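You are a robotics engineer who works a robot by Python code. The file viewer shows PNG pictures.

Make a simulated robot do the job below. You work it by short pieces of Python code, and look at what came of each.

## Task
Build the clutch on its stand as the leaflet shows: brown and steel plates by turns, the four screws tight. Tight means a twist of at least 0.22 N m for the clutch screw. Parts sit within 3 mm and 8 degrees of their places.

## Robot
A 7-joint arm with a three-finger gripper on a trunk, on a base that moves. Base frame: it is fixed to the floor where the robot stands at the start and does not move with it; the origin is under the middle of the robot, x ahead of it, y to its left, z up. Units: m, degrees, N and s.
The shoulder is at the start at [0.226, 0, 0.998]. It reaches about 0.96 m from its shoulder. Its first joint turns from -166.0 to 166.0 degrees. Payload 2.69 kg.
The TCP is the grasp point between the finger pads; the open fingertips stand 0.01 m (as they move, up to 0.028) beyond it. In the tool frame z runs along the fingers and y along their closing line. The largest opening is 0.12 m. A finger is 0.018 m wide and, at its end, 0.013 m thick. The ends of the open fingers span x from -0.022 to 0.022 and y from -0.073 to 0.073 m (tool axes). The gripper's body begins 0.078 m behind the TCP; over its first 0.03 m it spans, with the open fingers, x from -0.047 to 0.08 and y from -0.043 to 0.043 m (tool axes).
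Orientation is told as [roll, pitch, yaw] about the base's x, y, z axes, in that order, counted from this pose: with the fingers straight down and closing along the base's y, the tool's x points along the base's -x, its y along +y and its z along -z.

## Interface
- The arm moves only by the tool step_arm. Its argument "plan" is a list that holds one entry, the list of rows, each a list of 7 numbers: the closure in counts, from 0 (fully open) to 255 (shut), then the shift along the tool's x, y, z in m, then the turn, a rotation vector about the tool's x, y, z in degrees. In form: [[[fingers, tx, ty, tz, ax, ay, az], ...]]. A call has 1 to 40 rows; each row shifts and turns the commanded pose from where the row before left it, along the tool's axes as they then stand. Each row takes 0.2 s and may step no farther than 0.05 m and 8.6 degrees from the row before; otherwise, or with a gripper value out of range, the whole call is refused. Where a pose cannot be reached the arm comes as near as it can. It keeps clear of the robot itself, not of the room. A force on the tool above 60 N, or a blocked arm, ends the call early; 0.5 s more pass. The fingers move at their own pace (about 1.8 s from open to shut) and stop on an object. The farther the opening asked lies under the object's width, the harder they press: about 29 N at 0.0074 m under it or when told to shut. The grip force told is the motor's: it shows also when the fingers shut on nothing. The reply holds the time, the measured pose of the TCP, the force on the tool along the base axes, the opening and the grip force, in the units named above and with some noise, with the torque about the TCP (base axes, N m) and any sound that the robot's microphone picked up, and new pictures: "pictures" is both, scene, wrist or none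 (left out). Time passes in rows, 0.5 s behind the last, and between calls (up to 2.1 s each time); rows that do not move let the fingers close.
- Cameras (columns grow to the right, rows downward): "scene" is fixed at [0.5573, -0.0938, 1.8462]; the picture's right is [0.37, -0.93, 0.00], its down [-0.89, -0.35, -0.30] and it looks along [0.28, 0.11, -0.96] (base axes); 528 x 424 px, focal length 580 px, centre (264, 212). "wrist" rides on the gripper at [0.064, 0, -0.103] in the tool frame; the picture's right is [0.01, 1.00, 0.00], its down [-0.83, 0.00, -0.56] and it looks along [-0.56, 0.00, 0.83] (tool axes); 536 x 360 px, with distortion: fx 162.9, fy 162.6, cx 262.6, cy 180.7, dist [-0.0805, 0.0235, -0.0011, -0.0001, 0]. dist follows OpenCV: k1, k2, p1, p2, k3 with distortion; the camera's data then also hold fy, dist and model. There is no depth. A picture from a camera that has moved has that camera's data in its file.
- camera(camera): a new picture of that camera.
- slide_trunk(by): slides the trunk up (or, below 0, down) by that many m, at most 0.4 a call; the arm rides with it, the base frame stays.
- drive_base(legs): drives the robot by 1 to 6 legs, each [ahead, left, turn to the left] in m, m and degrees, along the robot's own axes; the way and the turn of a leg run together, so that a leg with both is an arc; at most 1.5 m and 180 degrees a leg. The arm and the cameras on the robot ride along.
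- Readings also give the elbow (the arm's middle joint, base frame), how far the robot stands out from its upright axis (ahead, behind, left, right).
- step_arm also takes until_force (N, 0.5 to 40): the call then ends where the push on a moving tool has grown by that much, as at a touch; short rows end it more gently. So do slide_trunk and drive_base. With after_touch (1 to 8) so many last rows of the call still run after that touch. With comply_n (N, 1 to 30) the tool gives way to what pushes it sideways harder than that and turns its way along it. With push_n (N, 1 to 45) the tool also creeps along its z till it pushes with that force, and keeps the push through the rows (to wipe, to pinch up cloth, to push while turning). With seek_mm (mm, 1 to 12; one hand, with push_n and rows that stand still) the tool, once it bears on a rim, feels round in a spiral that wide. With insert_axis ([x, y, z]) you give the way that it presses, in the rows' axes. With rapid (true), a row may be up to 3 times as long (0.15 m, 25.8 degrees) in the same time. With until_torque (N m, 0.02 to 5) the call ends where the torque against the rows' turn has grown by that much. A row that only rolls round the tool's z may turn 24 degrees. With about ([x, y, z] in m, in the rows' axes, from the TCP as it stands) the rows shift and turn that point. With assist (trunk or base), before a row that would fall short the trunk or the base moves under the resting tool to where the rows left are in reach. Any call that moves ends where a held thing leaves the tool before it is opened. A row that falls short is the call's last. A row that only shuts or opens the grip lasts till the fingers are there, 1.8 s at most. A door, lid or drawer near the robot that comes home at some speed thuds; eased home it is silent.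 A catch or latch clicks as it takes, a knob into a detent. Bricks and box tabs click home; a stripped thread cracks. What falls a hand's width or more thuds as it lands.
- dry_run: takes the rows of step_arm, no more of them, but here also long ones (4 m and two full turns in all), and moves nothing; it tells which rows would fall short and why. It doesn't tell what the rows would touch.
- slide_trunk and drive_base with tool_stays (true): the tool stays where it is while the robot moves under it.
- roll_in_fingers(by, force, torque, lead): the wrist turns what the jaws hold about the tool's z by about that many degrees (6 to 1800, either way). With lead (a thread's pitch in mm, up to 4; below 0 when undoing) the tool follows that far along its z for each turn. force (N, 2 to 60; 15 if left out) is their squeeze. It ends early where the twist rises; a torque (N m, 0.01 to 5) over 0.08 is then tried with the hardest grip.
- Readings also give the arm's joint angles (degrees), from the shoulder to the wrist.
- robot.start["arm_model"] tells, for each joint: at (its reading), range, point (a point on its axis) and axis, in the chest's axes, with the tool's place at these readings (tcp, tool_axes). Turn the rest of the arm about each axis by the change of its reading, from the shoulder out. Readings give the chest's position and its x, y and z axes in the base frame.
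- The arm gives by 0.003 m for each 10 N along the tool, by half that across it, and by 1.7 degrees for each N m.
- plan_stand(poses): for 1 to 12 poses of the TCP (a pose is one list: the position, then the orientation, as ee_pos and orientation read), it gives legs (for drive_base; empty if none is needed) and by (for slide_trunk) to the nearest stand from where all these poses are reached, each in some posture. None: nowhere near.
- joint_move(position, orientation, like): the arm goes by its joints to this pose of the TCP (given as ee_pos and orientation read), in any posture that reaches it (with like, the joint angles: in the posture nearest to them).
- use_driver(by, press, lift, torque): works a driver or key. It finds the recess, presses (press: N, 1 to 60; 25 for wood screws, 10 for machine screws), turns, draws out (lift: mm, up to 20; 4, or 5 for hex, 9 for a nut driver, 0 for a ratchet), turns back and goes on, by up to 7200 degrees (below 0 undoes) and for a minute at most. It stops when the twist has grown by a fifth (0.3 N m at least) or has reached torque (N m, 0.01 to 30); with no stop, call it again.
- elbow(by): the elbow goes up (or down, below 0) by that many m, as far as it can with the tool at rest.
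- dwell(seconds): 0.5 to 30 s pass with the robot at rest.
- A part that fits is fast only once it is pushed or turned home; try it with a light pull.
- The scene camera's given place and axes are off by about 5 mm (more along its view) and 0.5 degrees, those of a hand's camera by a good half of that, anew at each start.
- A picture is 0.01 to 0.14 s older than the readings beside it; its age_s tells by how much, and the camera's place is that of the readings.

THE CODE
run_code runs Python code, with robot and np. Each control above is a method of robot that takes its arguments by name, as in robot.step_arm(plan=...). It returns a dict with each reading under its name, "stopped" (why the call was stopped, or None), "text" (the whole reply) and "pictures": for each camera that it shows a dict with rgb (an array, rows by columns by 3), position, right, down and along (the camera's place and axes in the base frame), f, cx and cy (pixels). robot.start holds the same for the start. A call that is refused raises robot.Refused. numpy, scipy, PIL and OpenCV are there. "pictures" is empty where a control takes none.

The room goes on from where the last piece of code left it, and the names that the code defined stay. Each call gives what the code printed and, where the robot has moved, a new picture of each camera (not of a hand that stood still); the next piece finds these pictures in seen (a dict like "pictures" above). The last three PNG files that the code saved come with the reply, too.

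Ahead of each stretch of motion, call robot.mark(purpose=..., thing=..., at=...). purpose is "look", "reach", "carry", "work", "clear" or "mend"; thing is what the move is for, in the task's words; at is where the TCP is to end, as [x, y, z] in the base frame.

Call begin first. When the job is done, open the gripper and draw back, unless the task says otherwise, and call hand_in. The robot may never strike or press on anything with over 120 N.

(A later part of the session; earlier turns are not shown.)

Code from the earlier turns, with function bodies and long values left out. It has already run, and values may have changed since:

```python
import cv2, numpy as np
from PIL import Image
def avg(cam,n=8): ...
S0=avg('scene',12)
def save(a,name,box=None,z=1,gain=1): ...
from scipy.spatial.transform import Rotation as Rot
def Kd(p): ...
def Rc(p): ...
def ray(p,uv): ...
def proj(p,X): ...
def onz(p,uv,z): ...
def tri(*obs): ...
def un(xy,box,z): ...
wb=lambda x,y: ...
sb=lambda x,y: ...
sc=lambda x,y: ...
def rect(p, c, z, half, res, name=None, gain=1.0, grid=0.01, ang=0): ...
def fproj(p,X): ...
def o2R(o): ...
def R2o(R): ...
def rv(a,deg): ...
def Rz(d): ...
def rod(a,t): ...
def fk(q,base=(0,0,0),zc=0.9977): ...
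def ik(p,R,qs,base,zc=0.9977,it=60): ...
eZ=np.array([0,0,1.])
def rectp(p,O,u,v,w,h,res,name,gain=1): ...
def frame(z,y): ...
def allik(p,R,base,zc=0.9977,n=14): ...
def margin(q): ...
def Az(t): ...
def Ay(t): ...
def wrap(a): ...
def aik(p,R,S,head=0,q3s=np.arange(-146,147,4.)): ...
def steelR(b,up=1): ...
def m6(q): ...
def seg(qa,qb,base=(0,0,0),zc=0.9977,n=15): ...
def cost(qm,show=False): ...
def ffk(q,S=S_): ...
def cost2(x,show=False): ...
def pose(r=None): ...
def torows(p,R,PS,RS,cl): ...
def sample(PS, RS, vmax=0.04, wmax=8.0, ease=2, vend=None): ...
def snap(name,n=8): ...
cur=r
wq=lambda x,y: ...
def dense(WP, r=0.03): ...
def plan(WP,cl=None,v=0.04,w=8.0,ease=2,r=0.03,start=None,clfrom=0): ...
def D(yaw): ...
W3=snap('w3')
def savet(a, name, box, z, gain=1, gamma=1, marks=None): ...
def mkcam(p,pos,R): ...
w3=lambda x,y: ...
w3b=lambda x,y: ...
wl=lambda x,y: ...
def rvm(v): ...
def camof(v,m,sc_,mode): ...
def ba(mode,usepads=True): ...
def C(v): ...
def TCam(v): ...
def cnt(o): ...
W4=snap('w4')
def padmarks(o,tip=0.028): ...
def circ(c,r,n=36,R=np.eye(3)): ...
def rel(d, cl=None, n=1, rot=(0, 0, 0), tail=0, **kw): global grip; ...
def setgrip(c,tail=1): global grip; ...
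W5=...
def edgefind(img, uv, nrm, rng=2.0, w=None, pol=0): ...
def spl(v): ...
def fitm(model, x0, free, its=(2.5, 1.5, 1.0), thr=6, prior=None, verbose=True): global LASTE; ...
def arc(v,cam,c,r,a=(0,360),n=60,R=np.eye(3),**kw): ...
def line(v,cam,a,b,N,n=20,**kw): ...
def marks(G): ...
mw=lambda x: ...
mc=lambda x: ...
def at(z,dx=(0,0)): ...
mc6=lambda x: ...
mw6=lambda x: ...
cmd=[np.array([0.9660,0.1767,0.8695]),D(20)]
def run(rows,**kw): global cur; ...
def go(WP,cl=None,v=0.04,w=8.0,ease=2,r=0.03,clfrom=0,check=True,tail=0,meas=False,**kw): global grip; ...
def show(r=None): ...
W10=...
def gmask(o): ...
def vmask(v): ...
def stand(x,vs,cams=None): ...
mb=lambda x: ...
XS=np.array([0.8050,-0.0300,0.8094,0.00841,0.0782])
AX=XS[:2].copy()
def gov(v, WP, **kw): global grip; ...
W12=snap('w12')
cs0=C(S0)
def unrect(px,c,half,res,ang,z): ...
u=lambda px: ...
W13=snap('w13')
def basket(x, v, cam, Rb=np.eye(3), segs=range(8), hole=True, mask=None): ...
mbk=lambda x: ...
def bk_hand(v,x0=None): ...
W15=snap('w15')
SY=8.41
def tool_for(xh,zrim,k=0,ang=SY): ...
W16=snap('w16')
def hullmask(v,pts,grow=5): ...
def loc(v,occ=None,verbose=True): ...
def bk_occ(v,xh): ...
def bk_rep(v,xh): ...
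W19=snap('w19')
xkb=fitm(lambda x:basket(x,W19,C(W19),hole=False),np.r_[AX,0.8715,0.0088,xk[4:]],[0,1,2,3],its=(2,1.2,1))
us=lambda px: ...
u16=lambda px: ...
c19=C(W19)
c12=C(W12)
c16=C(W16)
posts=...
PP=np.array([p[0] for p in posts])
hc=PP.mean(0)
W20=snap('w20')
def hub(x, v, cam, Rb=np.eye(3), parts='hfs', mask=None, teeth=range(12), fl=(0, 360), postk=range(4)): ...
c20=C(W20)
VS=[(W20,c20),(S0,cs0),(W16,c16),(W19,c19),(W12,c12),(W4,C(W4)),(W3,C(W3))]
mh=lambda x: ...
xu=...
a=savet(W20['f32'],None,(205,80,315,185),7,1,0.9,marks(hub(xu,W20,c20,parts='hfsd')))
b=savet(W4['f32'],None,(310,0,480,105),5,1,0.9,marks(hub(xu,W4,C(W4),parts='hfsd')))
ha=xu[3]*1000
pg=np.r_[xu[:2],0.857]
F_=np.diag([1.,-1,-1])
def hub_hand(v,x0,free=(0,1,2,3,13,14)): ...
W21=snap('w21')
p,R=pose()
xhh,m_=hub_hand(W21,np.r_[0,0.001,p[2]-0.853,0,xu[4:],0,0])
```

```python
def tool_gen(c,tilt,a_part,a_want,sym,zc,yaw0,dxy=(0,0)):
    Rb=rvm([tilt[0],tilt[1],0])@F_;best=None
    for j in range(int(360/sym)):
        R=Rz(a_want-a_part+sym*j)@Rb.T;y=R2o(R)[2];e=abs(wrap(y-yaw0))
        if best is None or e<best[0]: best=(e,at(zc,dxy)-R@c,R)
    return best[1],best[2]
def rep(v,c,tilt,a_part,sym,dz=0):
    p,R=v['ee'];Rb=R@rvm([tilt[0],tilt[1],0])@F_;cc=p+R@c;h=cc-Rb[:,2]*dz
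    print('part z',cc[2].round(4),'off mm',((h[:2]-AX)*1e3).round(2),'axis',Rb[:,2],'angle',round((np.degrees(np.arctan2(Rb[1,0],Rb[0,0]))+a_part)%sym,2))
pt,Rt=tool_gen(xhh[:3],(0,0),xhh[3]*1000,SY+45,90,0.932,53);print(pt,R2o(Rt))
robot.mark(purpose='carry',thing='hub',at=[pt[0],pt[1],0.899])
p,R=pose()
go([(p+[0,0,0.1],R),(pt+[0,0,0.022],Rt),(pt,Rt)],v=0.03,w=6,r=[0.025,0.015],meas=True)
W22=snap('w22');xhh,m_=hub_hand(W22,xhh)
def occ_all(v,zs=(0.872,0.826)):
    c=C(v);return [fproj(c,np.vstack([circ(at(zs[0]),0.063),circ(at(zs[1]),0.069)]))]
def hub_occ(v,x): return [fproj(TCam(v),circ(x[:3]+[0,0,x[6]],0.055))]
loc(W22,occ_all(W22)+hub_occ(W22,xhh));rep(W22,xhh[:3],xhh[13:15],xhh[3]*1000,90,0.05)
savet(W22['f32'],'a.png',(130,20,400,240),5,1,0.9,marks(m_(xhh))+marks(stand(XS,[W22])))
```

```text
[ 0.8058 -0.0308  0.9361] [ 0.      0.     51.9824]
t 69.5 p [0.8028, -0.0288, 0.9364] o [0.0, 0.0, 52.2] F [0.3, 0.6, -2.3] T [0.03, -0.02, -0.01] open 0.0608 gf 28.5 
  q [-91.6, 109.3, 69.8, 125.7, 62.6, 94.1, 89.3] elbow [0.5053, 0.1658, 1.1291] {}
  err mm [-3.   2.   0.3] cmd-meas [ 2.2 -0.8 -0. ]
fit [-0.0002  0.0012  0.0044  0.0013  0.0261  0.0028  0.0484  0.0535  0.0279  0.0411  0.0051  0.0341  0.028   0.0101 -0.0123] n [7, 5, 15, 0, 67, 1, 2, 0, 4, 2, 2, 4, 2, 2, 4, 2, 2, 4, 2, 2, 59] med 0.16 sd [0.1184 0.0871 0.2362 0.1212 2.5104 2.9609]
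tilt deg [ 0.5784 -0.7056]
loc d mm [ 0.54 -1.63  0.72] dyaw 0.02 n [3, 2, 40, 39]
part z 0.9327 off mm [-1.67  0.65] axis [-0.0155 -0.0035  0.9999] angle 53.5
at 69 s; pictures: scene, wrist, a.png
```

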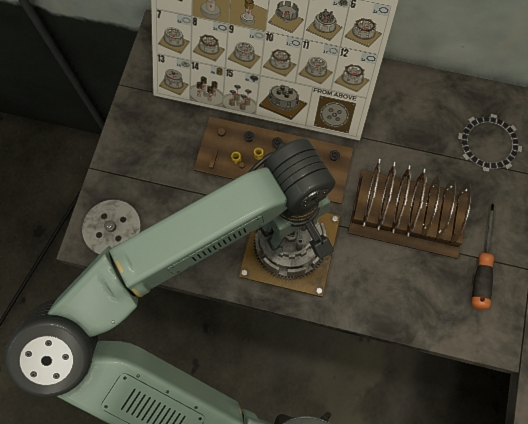

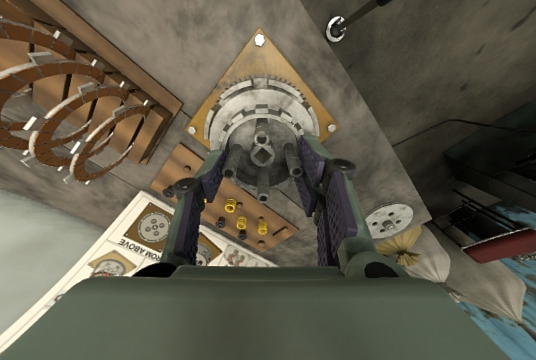

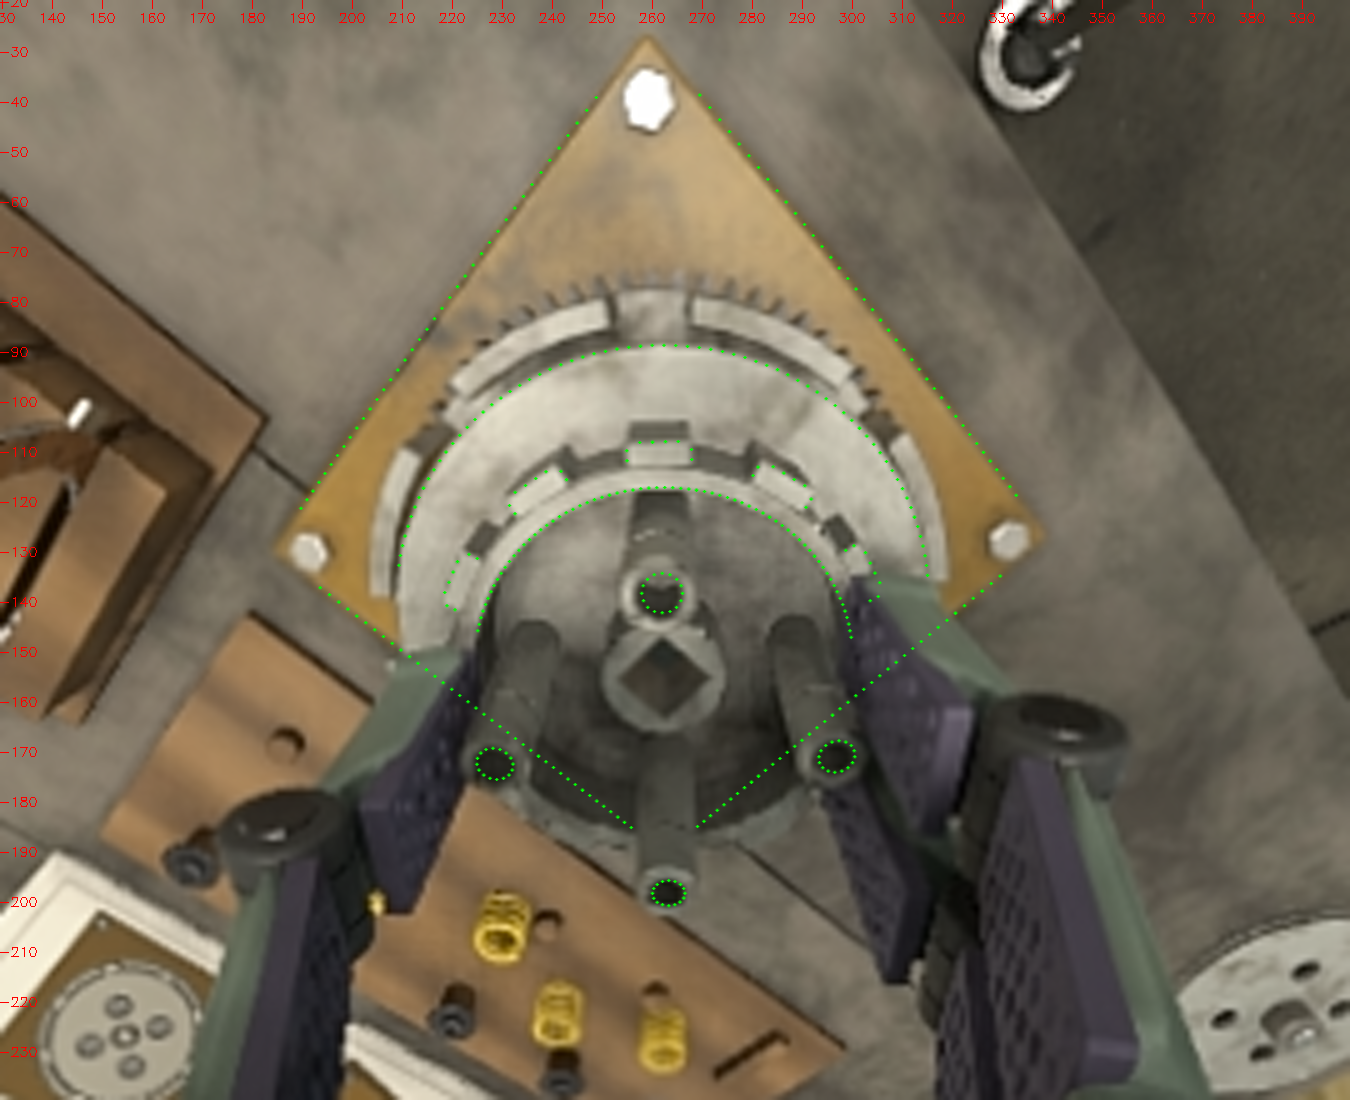

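```python
Rb=rvm([xhh[13],xhh[14],0])@F_;cb=xhh[:3]-Rb[:,2]*0.045
pt,Rt=tool_gen(cb,xhh[13:15]*0.5,xhh[3]*1000,SY+45,90,0.891-0.045,53)
gov(W22,[(pt+[0,0,0.033],Rt),(pt,Rt)],vel=0.005,comply_n=2.5,until_force=10)
W23=snap('w23');xhh,m_=hub_hand(W23,xhh)
loc(W23,occ_all(W23)+hub_occ(W23,xhh));rep(W23,xhh[:3],xhh[13:15],xhh[3]*1000,90,0.04)
savet(W23['f32'],'a.png',(170,50,360,220),6,1,0.9)
```

```text
STOPPED stopped in row 9: the force on the tool changed by as much as was asked; the commanded pose now lies on the row's line, as far along as the tool got
t 71.9 p [0.8068, -0.0309, 0.9012] o [0.1, 0.4, 51.9] F [0.0, -0.4, 0.3] T [0.01, -0.02, 0.01] open 0.0608 gf 29.1 
  q [-90.9, 107.0, 74.4, 127.9, 66.9, 91.4, 88.5] elbow [0.5095, 0.1767, 1.1119] {}
fit [ 0.0001  0.0011  0.0042  0.0014  0.0261  0.0028  0.0484  0.0535  0.0279  0.0411  0.0051  0.0341  0.028   0.0078 -0.025 ] n [9, 4, 16, 0, 67, 1, 2, 0, 4, 2, 2, 4, 2, 2, 4, 2, 2, 4, 2, 2, 59] med 0.14 sd [0.1228 0.0881 0.2333 0.1171 2.3892 2.9789]
tilt deg [ 0.4485 -1.4317]
loc d mm [-1.04  0.06 -0.12] dyaw 0.01 n [3, 2, 40, 39]
part z 0.8969 off mm [0.44 0.14] axis [-0.0159 -0.0104  0.9998] angle 53.27
at 72 s; pictures: scene, wrist, a.png
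```

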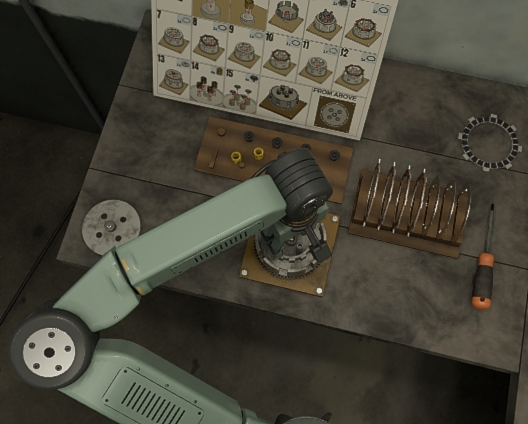

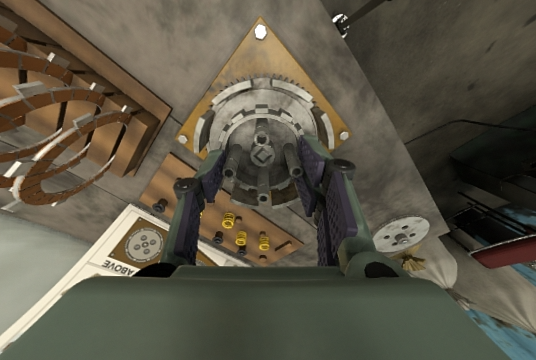

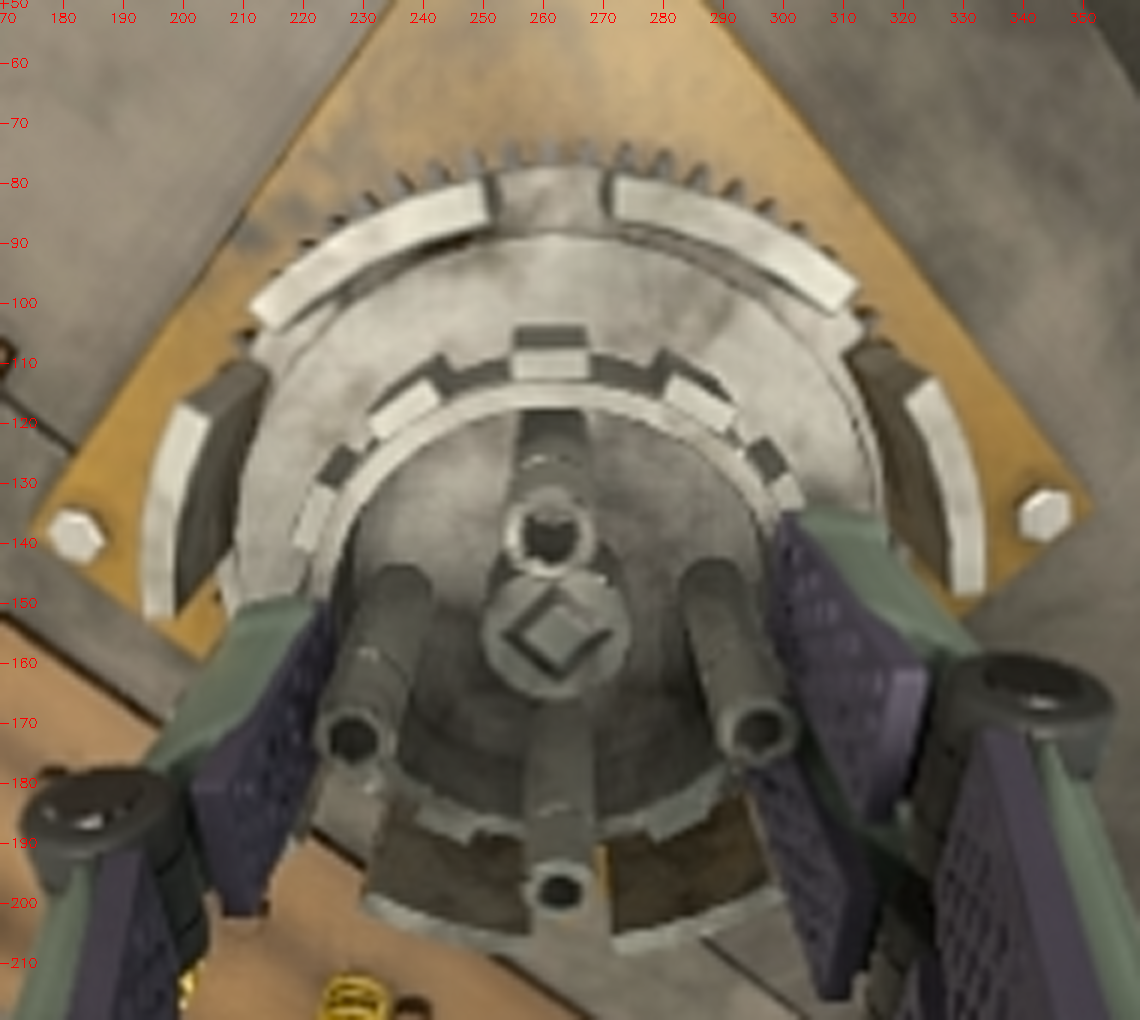

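```python
robot.mark(purpose='clear',thing='hub',at=[0.806,-0.03,0.96])
setgrip(cnt(0.069))
W24=snap('w24');loc(W24,occ_all(W24));c24=C(W24)
m24=lambda x:hub(x,W24,c24,parts='hfsd',fl=(SY+225-75,SY+225+75),teeth=[4,5,6,7,8])
xh2=fitm(m24,np.r_[AX,0.896,0.0534,xu[4:]],[0,1,2,3],its=(2,1.2,1))
xkb=fitm(lambda x:basket(x,W24,c24,hole=False),xkb,[0,1,2,3],its=(2,1.2,1))
savet(W24['f32'],'a.png',(170,50,360,220),6,1,0.9,marks(m24(xh2))+marks(basket(xkb,W24,c24,hole=False)))
savet(W22['f32'],'b.png',(0,0,190,190),7,1,0.9)
savet(W16['f32'],'c.png',(0,100,140,240),8,1,0.8)
```

```text
t 72.5 p [0.8069, -0.0309, 0.9012] o [0.1, 0.4, 51.9] F [0.7, 0.0, 0.4] T [0.01, 0.03, 0.04] open 0.0685 gf 0.0 
  q [-90.9, 107.0, 74.5, 127.9, 66.9, 91.4, 88.5] elbow [0.5095, 0.1767, 1.1119] {'mean force': [0.14, -0.03, 0.04]}
loc d mm [-1.11  0.06 -0.13] dyaw 0.02 n [3, 1, 40, 39]
fit [ 0.8054 -0.0299  0.8958  0.0532  0.0261  0.0028  0.0484  0.0535  0.0279  0.0411  0.0051  0.0341  0.028 ] n [15, 7, 10, 7, 69, 1, 2, 0, 4, 2, 2, 4, 2, 2, 4, 2, 2, 4, 2, 2, 70] med 0.22 sd [0.0486 0.0465 0.1641 0.108 ]
fit [ 0.8048 -0.029   0.8717  0.0089  0.0571  0.0621  0.0075  0.0342  0.0117] n [6, 10, 3, 0, 10, 10, 3, 2, 0, 0, 0, 0, 7, 5, 0, 3, 10, 10, 3, 3, 10, 10, 3, 3, 10, 9, 3, 0, 0, 0, 0, 2] med 0.16 sd [0.0661 0.0535 0.1003 0.0787]
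at 73 s; pictures: scene, wrist, a.png, b.png, c.png
```

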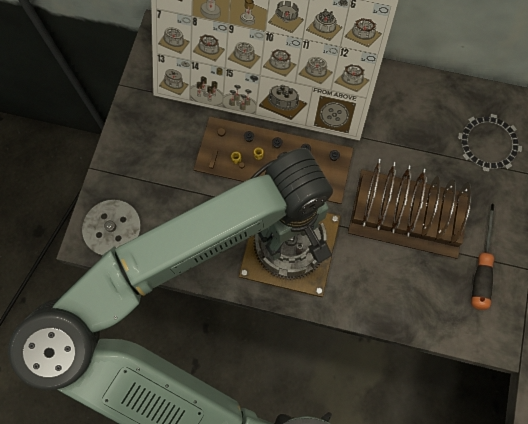

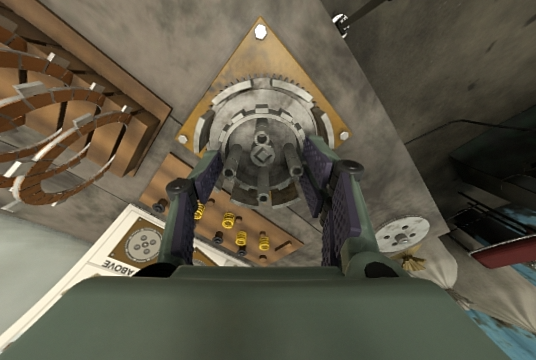

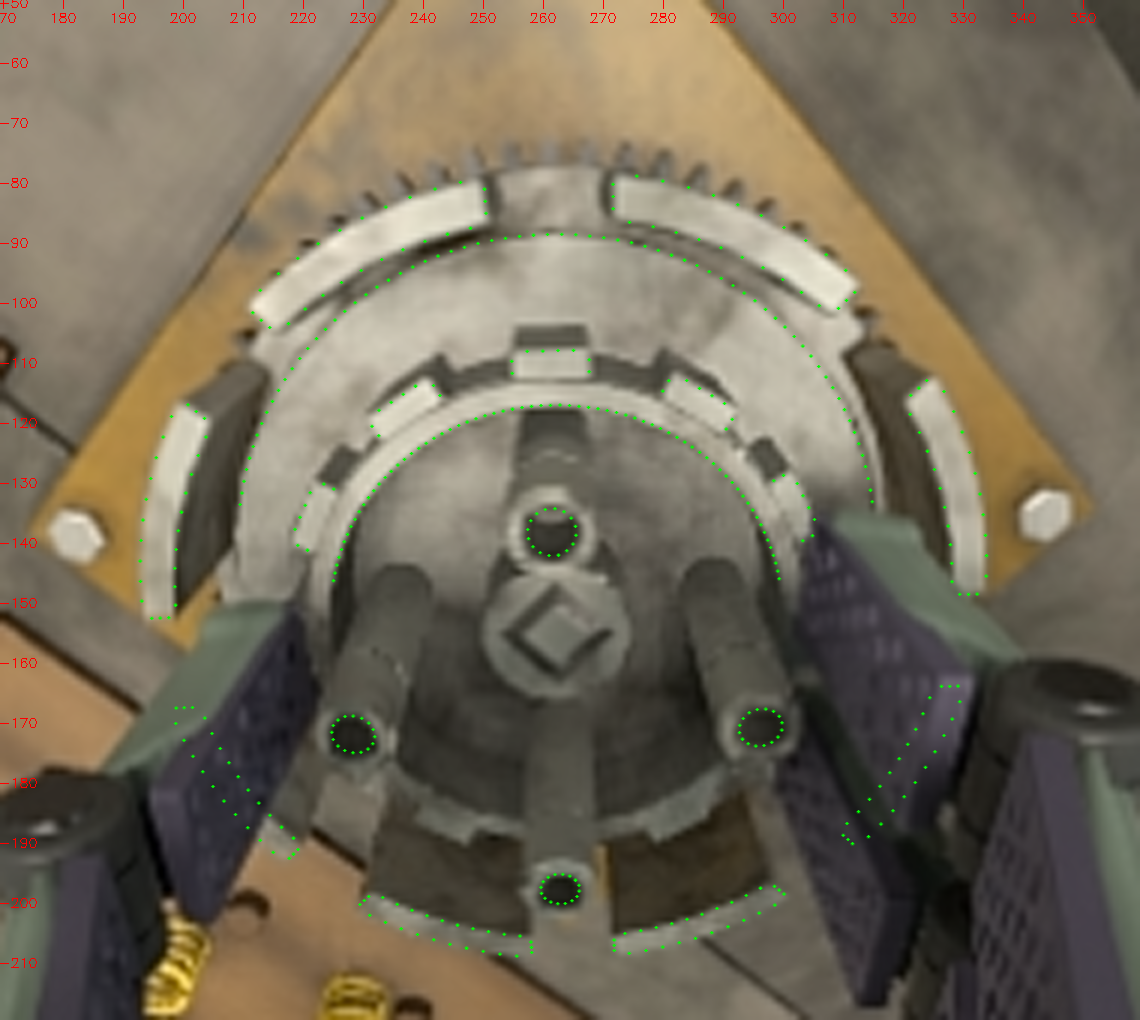

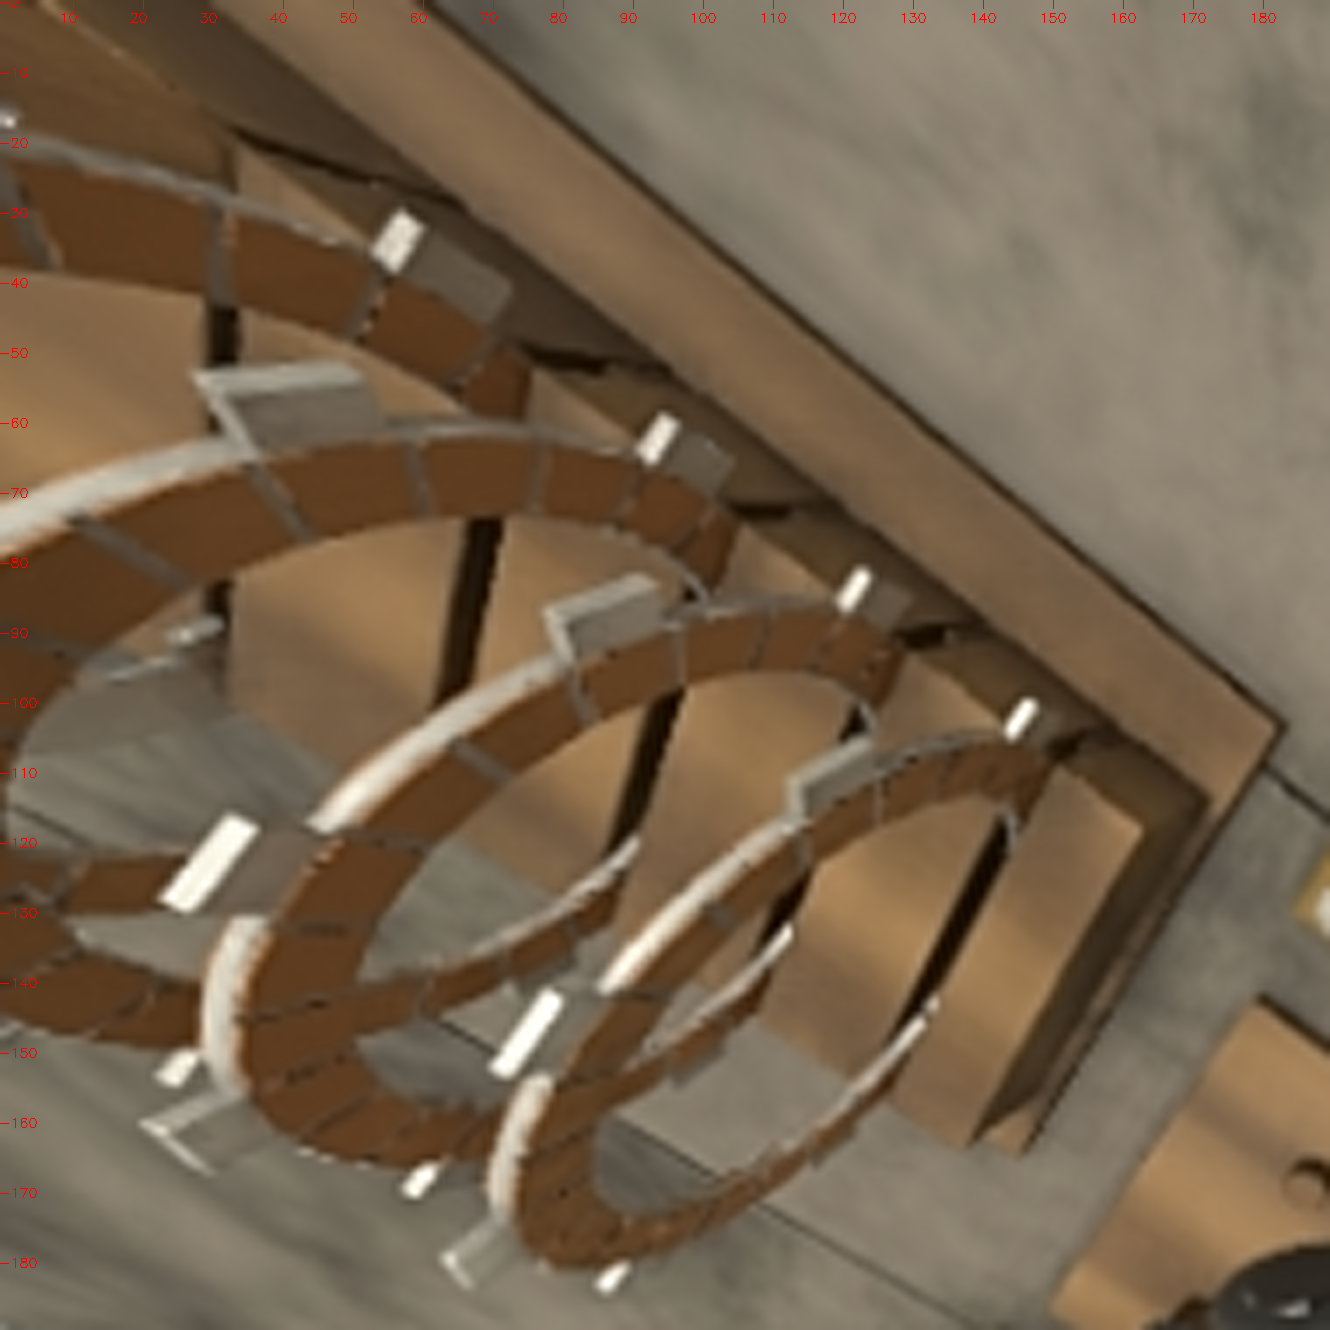

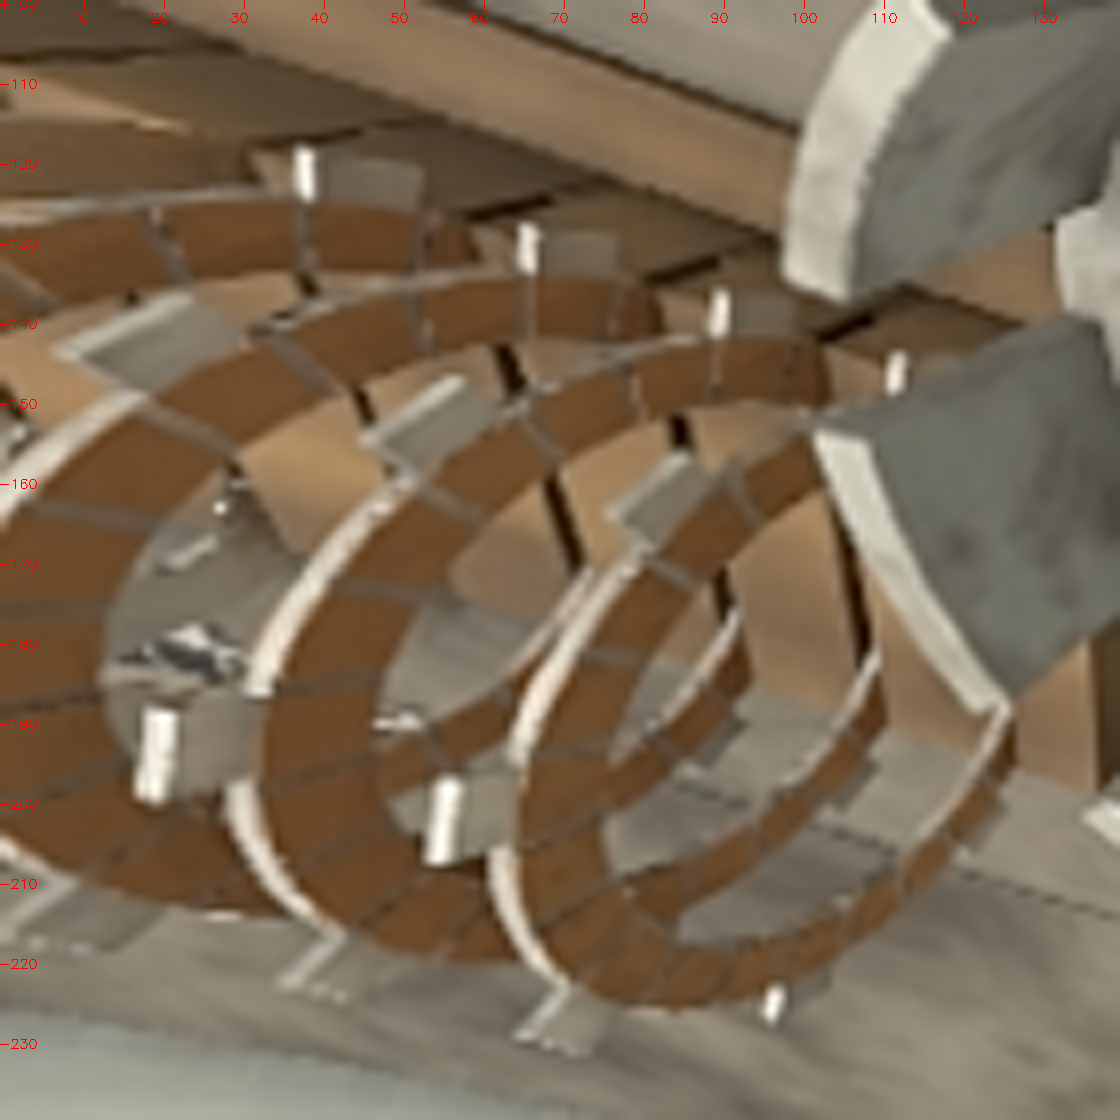

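```python
c22,c16,c10,c13=C(W22),C(W16),C(W10),C(W13)
t1=tri((c22,(74.9,147.2)),(c16,(55,202.1)),(c10,(88.8,219.8)),(c13,(420.5,198.9)));t2=tri((c22,(29.4,122.8)),(c16,(18.9,193.9)),(c10,(50.8,211.1)),(c13,(431.5,165.9)));t3=tri((c10,(2.5,202.1)),(c13,(446.9,121.1)))
print(t1,t2,t3,sep='\n');print(onz(c13,(475.5,51.9),t1[0][2]))
eX=Rz(SY)[:,0];eY=Rz(SY)[:,1]
RP=np.stack([eZ,eX,eY],1)   # plate frame in the rack: x up, y forward, z to the left (its left face's normal)
BW=[0.7,-0.2,-0.5]
def brown(x,v,cam,Rb,mask=None,a=(0,360),tabs=range(8),thr=5):
    # x: centre of the face, 3 ang, 4 rin, 5 rout, 6 rtab, 7 half tab, 8 tab face below lining
    mask=vmask(v) if mask is None else mask;c=np.array(x[:3]);R=Rb@Rz(x[3]*1000)
    G=[arc(v,cam,c,x[4],a,n=90,R=R,w=BW,pol=1,mask=mask,thr=thr),arc(v,cam,c,x[5],a,n=90,R=R,w=BW,pol=-1,mask=mask,thr=thr)]
    for k in tabs:
        Q=R@Rz(45*k);b=c-R[:,2]*x[8]
        G.append(line(v,cam,b+Q@[x[6],-0.004,0],b+Q@[x[6],0.004,0],Q[:,0],5,mask=mask))
        for sg in(1,-1): G.append(line(v,cam,b+Q@[x[6]-0.0055,sg*x[7],0],b+Q@[x[6]-0.0015,sg*x[7],0],sg*Q[:,1],4,mask=mask))
    return G
VS=[(W22,c22),(W16,c16),(W10,c10),(W13,c13),(W24,c24),(W12,C(W12)),(W15,C(W15))]
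def mbr(x,VS=VS): return sum([brown(x,v,c,RP@rvm([x[9],x[10],0]),a=(-100,100),tabs=[]) for v,c in VS],[])
xb1=fitm(mbr,np.r_[t1[0]-0.062*eZ+0.0015*eY,0,0.0425,0.0545,0.062,0.006,0.0006,0,0],[0,1,2,4,5,9,10],its=(4,2,1.2),verbose=False);print(xb1*1e3)
Rb=RP@rvm([xb1[9],xb1[10],0])
a=savet(W22['f32'],None,(50,85,170,195),6,1,0.9,marks(brown(xb1,W22,c22,Rb)));b=savet(W10['f32'],None,(70,145,170,255),6,1,0.9,marks(brown(xb1,W10,c10,Rb)))
Image.fromarray(np.hstack([a,b])).save('a.png');savet(W13['f32'],'b.png',(325,120,525,210),6,1,0.9,marks(brown(xb1,W13,c13,Rb)))
```

```text
(array([ 0.9374, -0.14  ,  0.9107]), [array([-2.3129,  7.5056]), array([11.1973,  5.4802]), array([7.0862, 4.581 ]), array([ 25.3376, -25.5717])])
(array([ 0.9377, -0.1666,  0.9114]), [array([2.4974, 8.4601]), array([15.3031,  4.739 ]), array([11.2344,  4.0938]), array([ 38.1349, -29.5285])])
(array([ 0.9431, -0.1883,  0.9102]), [array([30.4409,  7.4203]), array([ 35.5309, -24.7876])])
[ 0.9588 -0.2084  0.9107]
[ 943.7506 -140.008   835.1745    0.       56.617    69.5214   62.        6.        0.6     -92.9551   -5.9345]
at 73 s; pictures: a.png, b.png
```

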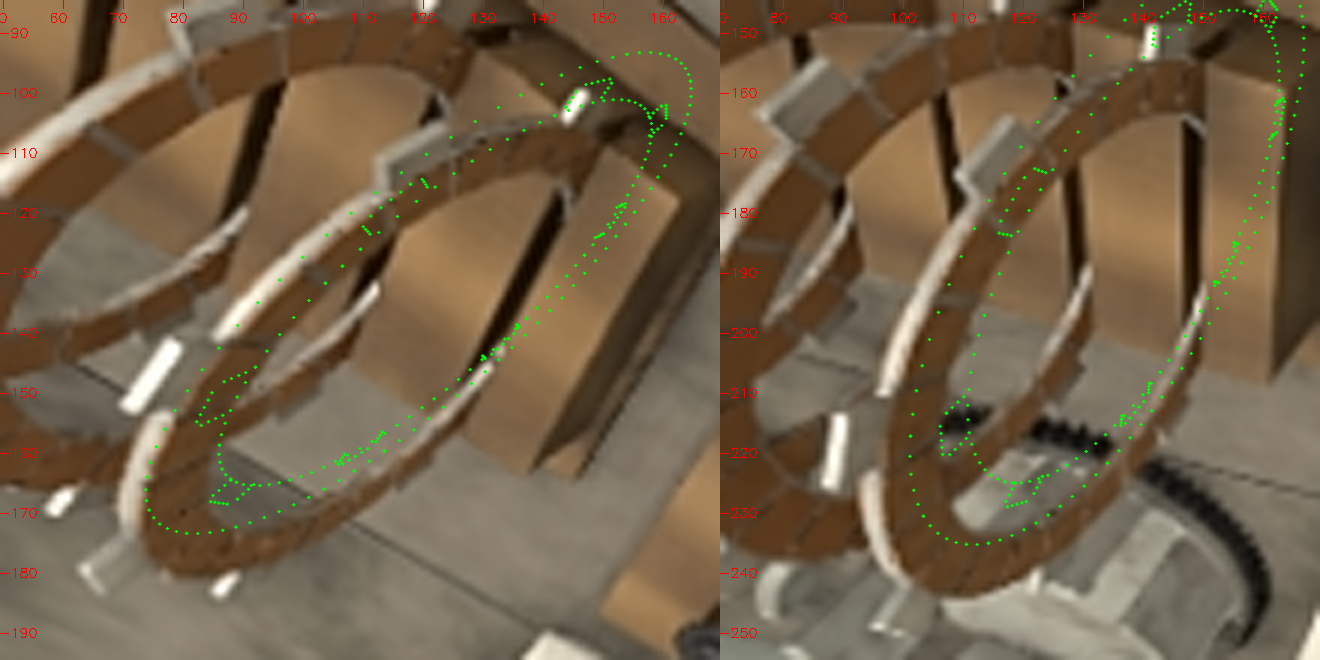

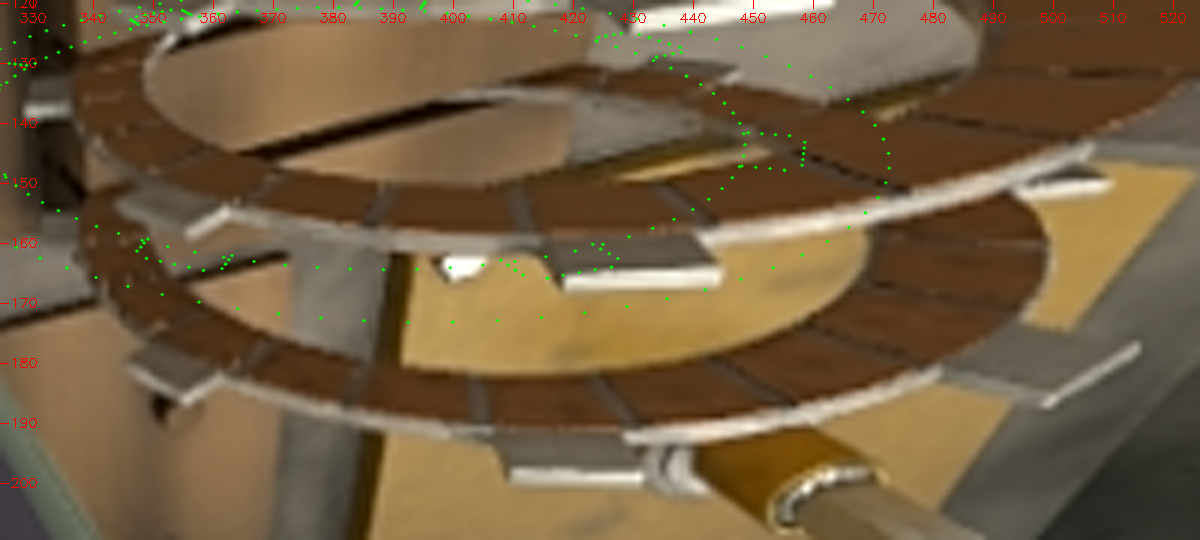

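```python
print(tri((c22,(74.9,147.2)),(c16,(55,202.1)),(c10,(88.8,219.8))))
print(tri((c22,(29.4,122.8)),(c16,(18.9,193.9)),(c10,(50.8,211.1))))
print(tri((c22,(145.3,102.3)),(c16,(111.5,146)),(c10,(141.4,151.4)),(cs0,sc(121,771))))
print(tri((c22,(86.8,182)),(c16,(96,225)),(cs0,sc(198,454))))
for z in (0.92,0.93,0.94): print(z,[onz(c13,u_,z) for u_ in[(420.5,198.9),(431.5,165.9),(500,183),(354,183)]])
print(c13['position'],W13['position'])
```

```text
(array([ 0.9125, -0.1357,  0.9224]), [array([-0.0566,  0.0512]), array([-0.0623, -0.0437]), array([ 0.0952, -0.0167])])
(array([ 0.9163, -0.1618,  0.9224]), [array([-0.1059,  0.0174]), array([-0.0186, -0.1376]), array([0.0919, 0.1137])])
(array([ 0.8818, -0.1408,  0.8478]), [array([-0.2121, -0.2961]), array([0.3305, 0.3215]), array([-0.0668,  0.1143]), array([-0.0216,  0.1763])])
(array([ 0.9872, -0.1252,  0.8933]), [array([-0.1418, -0.1804]), array([0.0099, 0.0443]), array([-0.0894, -0.058 ])])
0.92 [array([ 0.9572, -0.1275,  0.92  ]), array([ 0.9612, -0.1547,  0.92  ]), array([ 0.9121, -0.1342,  0.92  ]), array([ 1.0077, -0.1492,  0.92  ])]
0.93 [array([ 0.9692, -0.1382,  0.93  ]), array([ 0.9727, -0.162 ,  0.93  ]), array([ 0.9296, -0.144 ,  0.93  ]), array([ 1.0136, -0.1572,  0.93  ])]
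0.94 [array([ 0.9812, -0.1488,  0.94  ]), array([ 0.9843, -0.1694,  0.94  ]), array([ 0.9472, -0.1538,  0.94  ]), array([ 1.0194, -0.1652,  0.94  ])]
[ 1.0554 -0.2144  1.0017] [ 1.0552 -0.2154  1.0037]
at 73 s; pictures: none, as the robot has not moved
```

```python
def mbr(x,VS=VS,tabs=[-2,-1,0,1]): return sum([brown(x,v,c,RP@rvm([x[9],x[10],0]),a=(-120,80),tabs=tabs) for v,c in VS],[])
VS=[(W22,c22),(W16,c16),(W10,c10),(W24,c24),(W12,C(W12)),(W5,C(W5))]
x0=np.r_[np.array([0.9355,-0.1315,0.8655]),0.0225,0.0435,0.0545,0.062,0.006,0.0006,0,0]
xb1=fitm(lambda x:mbr(x,VS,[]),x0,[0,1,2,4,5,9,10],its=(3,2,1.2),verbose=False);print(xb1*1e3)
xb1=fitm(lambda x:mbr(x,VS),xb1,[0,1,2,3,4,5,6,7,9,10],its=(2,1.2,1),verbose=False);print(xb1*1e3)
Rb=RP@rvm([xb1[9],xb1[10],0])
a=savet(W22['f32'],None,(50,85,170,195),6,1,0.9,marks(brown(xb1,W22,c22,Rb)));b=savet(W10['f32'],None,(70,145,170,255),6,1,0.9,marks(brown(xb1,W10,c10,Rb)))
Image.fromarray(np.hstack([a,b])).save('a.png');savet(W13['f32'],'b.png',(325,120,525,210),6,1,0.9,marks(brown(np.r_[xb1[:3]-0.003*eY,xb1[3:8],0.0006,0,0],W13,c13,Rb)))
# worn plate, flat on the bench, for the outline
a=savet(W13['f32'],'c.png',(90,0,220,55),8,1,0.9)
```

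```text
[ 935.1228 -130.738   867.0382   22.5      42.6742   53.6179   62.        6.        0.6       1.9382    8.7082]
[ 934.8936 -130.5787  866.7103   21.9377   43.0478   53.9724   61.2762    6.0955    0.6      -1.3416   12.2604]
at 73 s; pictures: a.png, b.png, c.png
```

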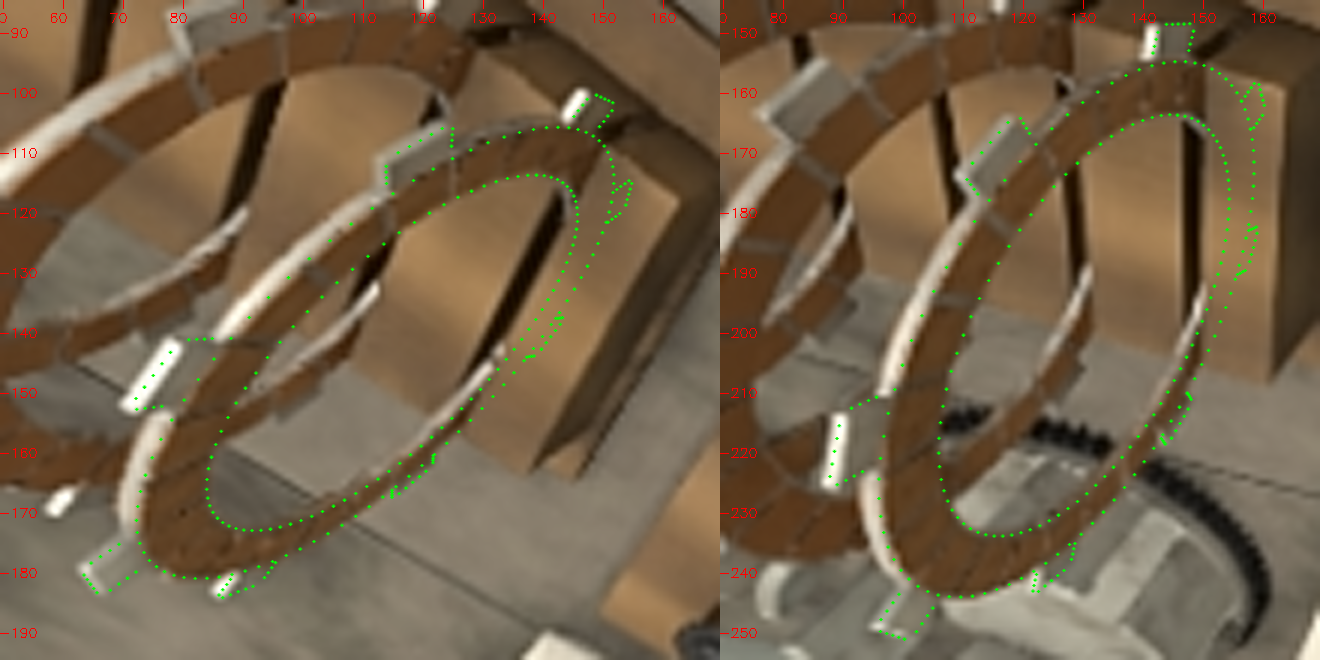

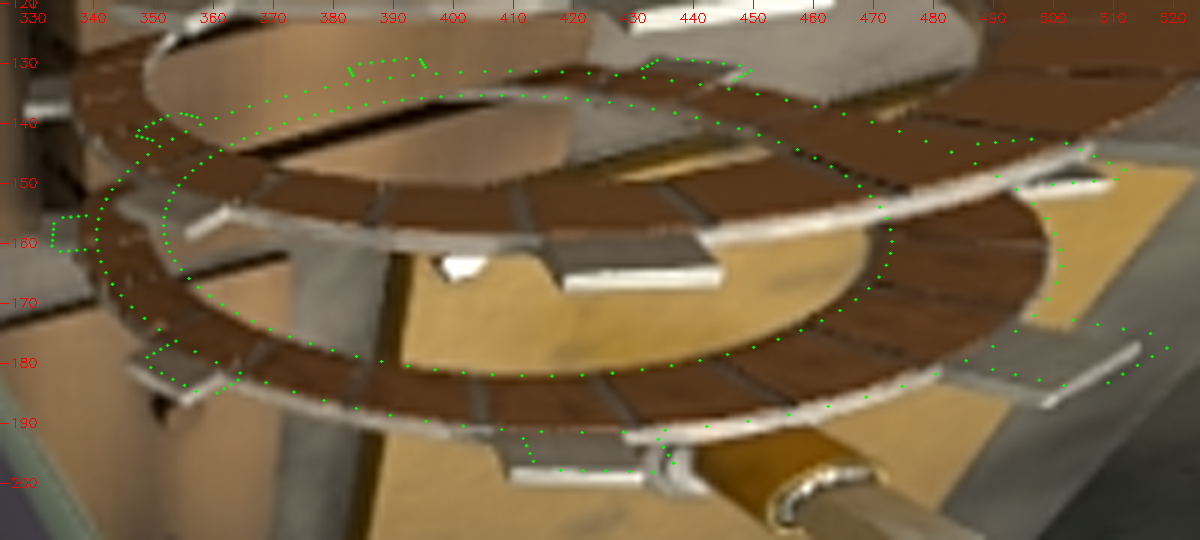

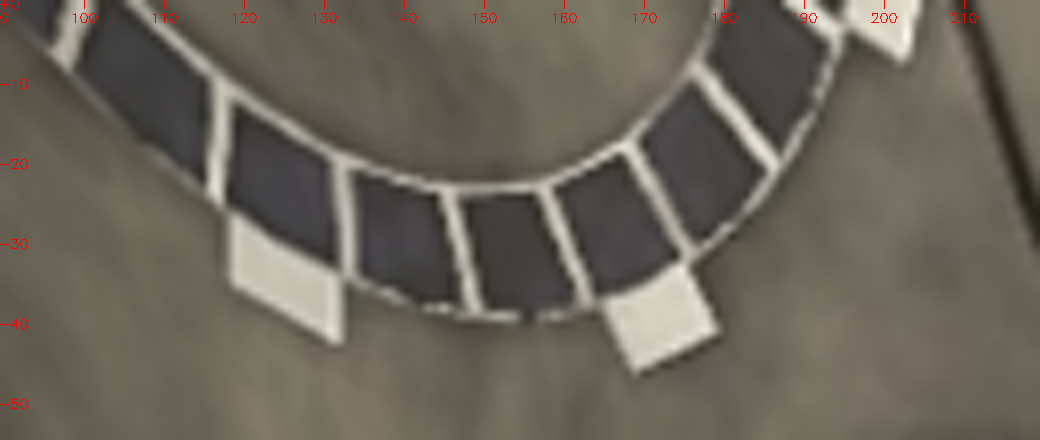

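```python
def T2(X):  # base -> bench coordinates about the shaft
    X=np.atleast_2d(X);d=X-np.r_[AX,0];return np.stack([d@eX,d@eY,X[:,2]],1)
def Tb(a,b,z): return np.r_[AX,0]+a*eX+b*eY+z*eZ
print('plate1',T2(xb1[:3]))
# rack block corners
print('block',T2(tri((c22,(162.5,117.8)),(c10,(163.7,158.5)))[0]),T2(tri((c22,(138.2,162.6)),(c10,(161.3,208.2)))[0]))
def tipz(o): return float(np.interp(o,[0,0.02,0.045,0.06,0.08,0.1,0.12],[0.027,0.028,0.028,0.0265,0.0235,0.018,0.0095]))
def grip_pts(o):
    t=tipz(o);P=[]
    for sg,hx in((-1,0.009),(1,0.022)):
        for x in np.linspace(-hx,hx,3):
            for f in np.linspace(0,1,5):
                P+=[[x,sg*o/2,t-0.048*f],[x,sg*(o/2+0.013+0.01*f),t-0.048*f]]
                P+=[[x,sg*((o/2+0.023)*(1-f)+0.046*f),(t-0.05)*(1-f)-0.078*f]]
    for z in(-0.078,-0.1,-0.13,-0.16):
        for x in np.linspace(-0.047,0.047,5):
            for y in(-0.045,0.045): P.append([x,y,z])
        for y in np.linspace(-0.045,0.045,5): P+=[[-0.047,y,z],[0.047,y,z]]
    P+=[[x,y,z] for x in(0.055,0.085) for y in(-0.025,0.025) for z in(-0.085,-0.13)]
    for z in(-0.18,-0.21,-0.24,-0.28): P+=list(circ([0,0,z],0.062,12))
    return np.array(P)
RACK={i:(-0.120-0.0265*i) for i in range(7)};TOP={'posts':0.896}
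def dbox(P,lo,hi): return np.linalg.norm(np.maximum(np.maximum(np.array(lo)-P,P-np.array(hi)),0),axis=1)
def dcyl(P,r,z): return np.hypot(np.maximum(np.hypot(P[:,0],P[:,1])-r,0),np.maximum(P[:,2]-z,0))
def clear(X,skip=()):
    P=T2(X);d={'bench':P[:,2]-0.801,'basket':dcyl(P,0.063,0.872),'posts':dcyl(P,0.036,TOP['posts']),'block':dbox(P,(0.06,-0.30,0),(0.168,-0.098,0.846)),'board':dbox(P,(0.10,-0.08,0),(0.23,0.22,0.828)),'driver':dbox(P,(-0.04,-0.38,0),(0.08,-0.33,0.836)),'pp':dbox(P,(-0.1,0.28,0),(0.02,0.39,0.83))}
    lf=(0.236-P[:,0])*0.866+(P[:,2]-0.80)*0.5;d['leaflet']=np.where((P[:,1]>-0.1)&(P[:,1]<0.36),lf,1)
    for i,y in RACK.items():
        r=np.hypot(P[:,0]-0.114,P[:,2]-(0.8667 if i<4 else 0.862));ro=0.0615 if i<4 else 0.054
        d['pl%d'%i]=np.hypot(np.maximum(np.maximum(r-ro,(0.0425 if i<4 else 0.038)-r),0),np.maximum(np.abs(P[:,1]-y)-0.0015,0))
    return {k:v.min() for k,v in d.items() if k not in skip}
def dls(q,PS,RS):
    base=cur['robot x, y, heading'];zc=cur['chest position'][2];out=[]
    for p,R in zip(PS,RS):
        q,ok=ik(p,R,q,base,zc);out.append(q)
    return np.array(out)
def check(WP,o,r=0.03,held=None,skip=(),start=None,q=None):
    PS,RS=sample(*dense([start or pose()]+list(WP),r),0.012,4,0);G=grip_pts(o);best={}
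    for i,(p,R) in enumerate(zip(PS,RS)):
        for nm,Pp in(('hand',G),('held',held)):
            if Pp is None: continue
            for k,v in clear(p+Pp@R.T,skip).items():
                if v<best.get((nm,k),(0.03,))[0]: best[(nm,k)]=(round(v*1e3,1)/1e3,round(i/len(PS),2))
    print({k:(round(v[0]*1e3),v[1]) for k,v in best.items()})
    Q=dls(np.array(cur['joint angles']) if q is None else q,PS,RS);base=cur['robot x, y, heading']
    print('q end',Q[-1].round(),'min margin',round(min(map(margin,Q))),'elbow z min',round(min(fk(q,base)[2][3,2] for q in Q),3));return Q[-1]
def brown_grip(x,depth=0.0055,o=0.02):
    Rb=RP@rvm([x[9],x[10],0])@Rz(x[3]*1000);R=frame(-Rb[:,2],Rb[:,0])
    return x[:3]+Rb[:,0]*0.0514+R[:,2]*(depth-tipz(o)),R
pg,Rg=brown_grip(xb1);print(T2(pg),R2o(Rg))
p,R=pose();pre=pg-Rg[:,2]*0.03
def slerp(A,B,t): return A@rvm(Rot.from_matrix(A.T@B).as_rotvec()*t)
WP=[(p+[0,0,0.055],R),(pre+[0,0,0.055]+0.01*eY,slerp(R,Rg,0.8)),(pre,Rg)]
qe=check(WP,0.05,r=[0.02,0.03]);print(len(plan(WP,r=[0.02,0.03])),robot.dry_run(plan=[plan(WP,r=[0.02,0.03])])['text'])
check([(pg,Rg)],0.034,start=(pre,Rg),q=qe)
```

```text
plate1 [[ 0.1138 -0.1185  0.8667]]
block [[ 0.071  -0.103   0.8317]] [[ 0.1499 -0.099   0.8404]]
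[[ 0.133  -0.0966  0.9147]] [  89.2427  -21.9364 -171.3839]
{('hand', 'basket'): (13, 0.0), ('hand', 'posts'): (0, 0.0), ('hand', 'pl0'): (28, 0.96), ('hand', 'board'): (28, 0.98)}
q end [-79. 101. 114.  92. -18.  74.   3.] min margin 3 elbow z min 1.055
24 every row is in reach
{('hand', 'basket'): (22, 0.0), ('hand', 'board'): (28, 0.67), ('hand', 'pl0'): (8, 0.67), ('hand', 'pl1'): (21, 0.67)}
q end [-78. 101. 113.  96. -18.  70.   3.] min margin 23 elbow z min 1.055
at 73 s; pictures: scene, wrist
```

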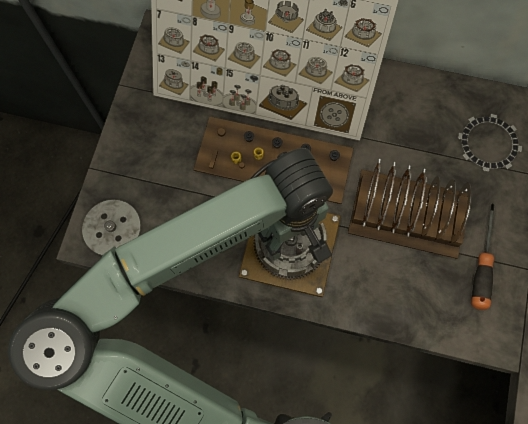

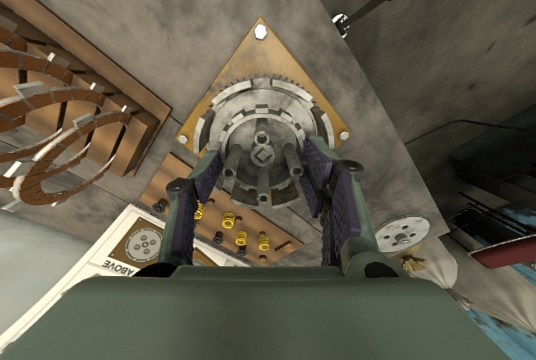

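```python
robot.mark(purpose='reach',thing='first brown plate',at=pg.tolist())
go(WP,cl=cnt(0.034),r=[0.02,0.03],clfrom=0.3,meas=True)
W25=snap('w25');c25=C(W25)
def fit_rack_brown(v,x0,free=(0,1,2,3,9,10),its=(4,2,1.2)):
    c=C(v);m=lambda x:brown(x,v,c,RP@rvm([x[9],x[10],0]),a=(-135,90),tabs=[-2,-1,0,1,2])
    return fitm(m,x0,list(free),its=its),m
xb,m_=fit_rack_brown(W25,xb1)
savet(W25['f32'],'a.png',(100,40,360,260),5,1,0.9,marks(m_(xb)))
```

```text
t 77.8 p [0.9455, -0.0768, 0.9146] o [88.8, -21.7, -171.2] F [0.5, -0.5, -0.4] T [0.0, -0.02, -0.02] open 0.0336 gf 0.1 
  q [-79.3, 101.2, 113.7, 93.4, -17.2, 73.4, 3.0] elbow [0.58, 0.1754, 1.0555] {}
  err mm [-0.9 -0.4 -0.4] cmd-meas [0.5 0.3 0.3]
fit [ 0.9362 -0.1295  0.8652  0.0225  0.043   0.054   0.0613  0.0061  0.0006 -0.0201  0.0222] n [22, 44, 0, 0, 0, 5, 4, 4, 5, 4, 4, 5, 4, 4, 5, 4, 4] med 0.19 sd [0.0932 0.2909 0.0813 0.1174 5.2926 6.0261]
at 78 s; pictures: scene, wrist, a.png
```

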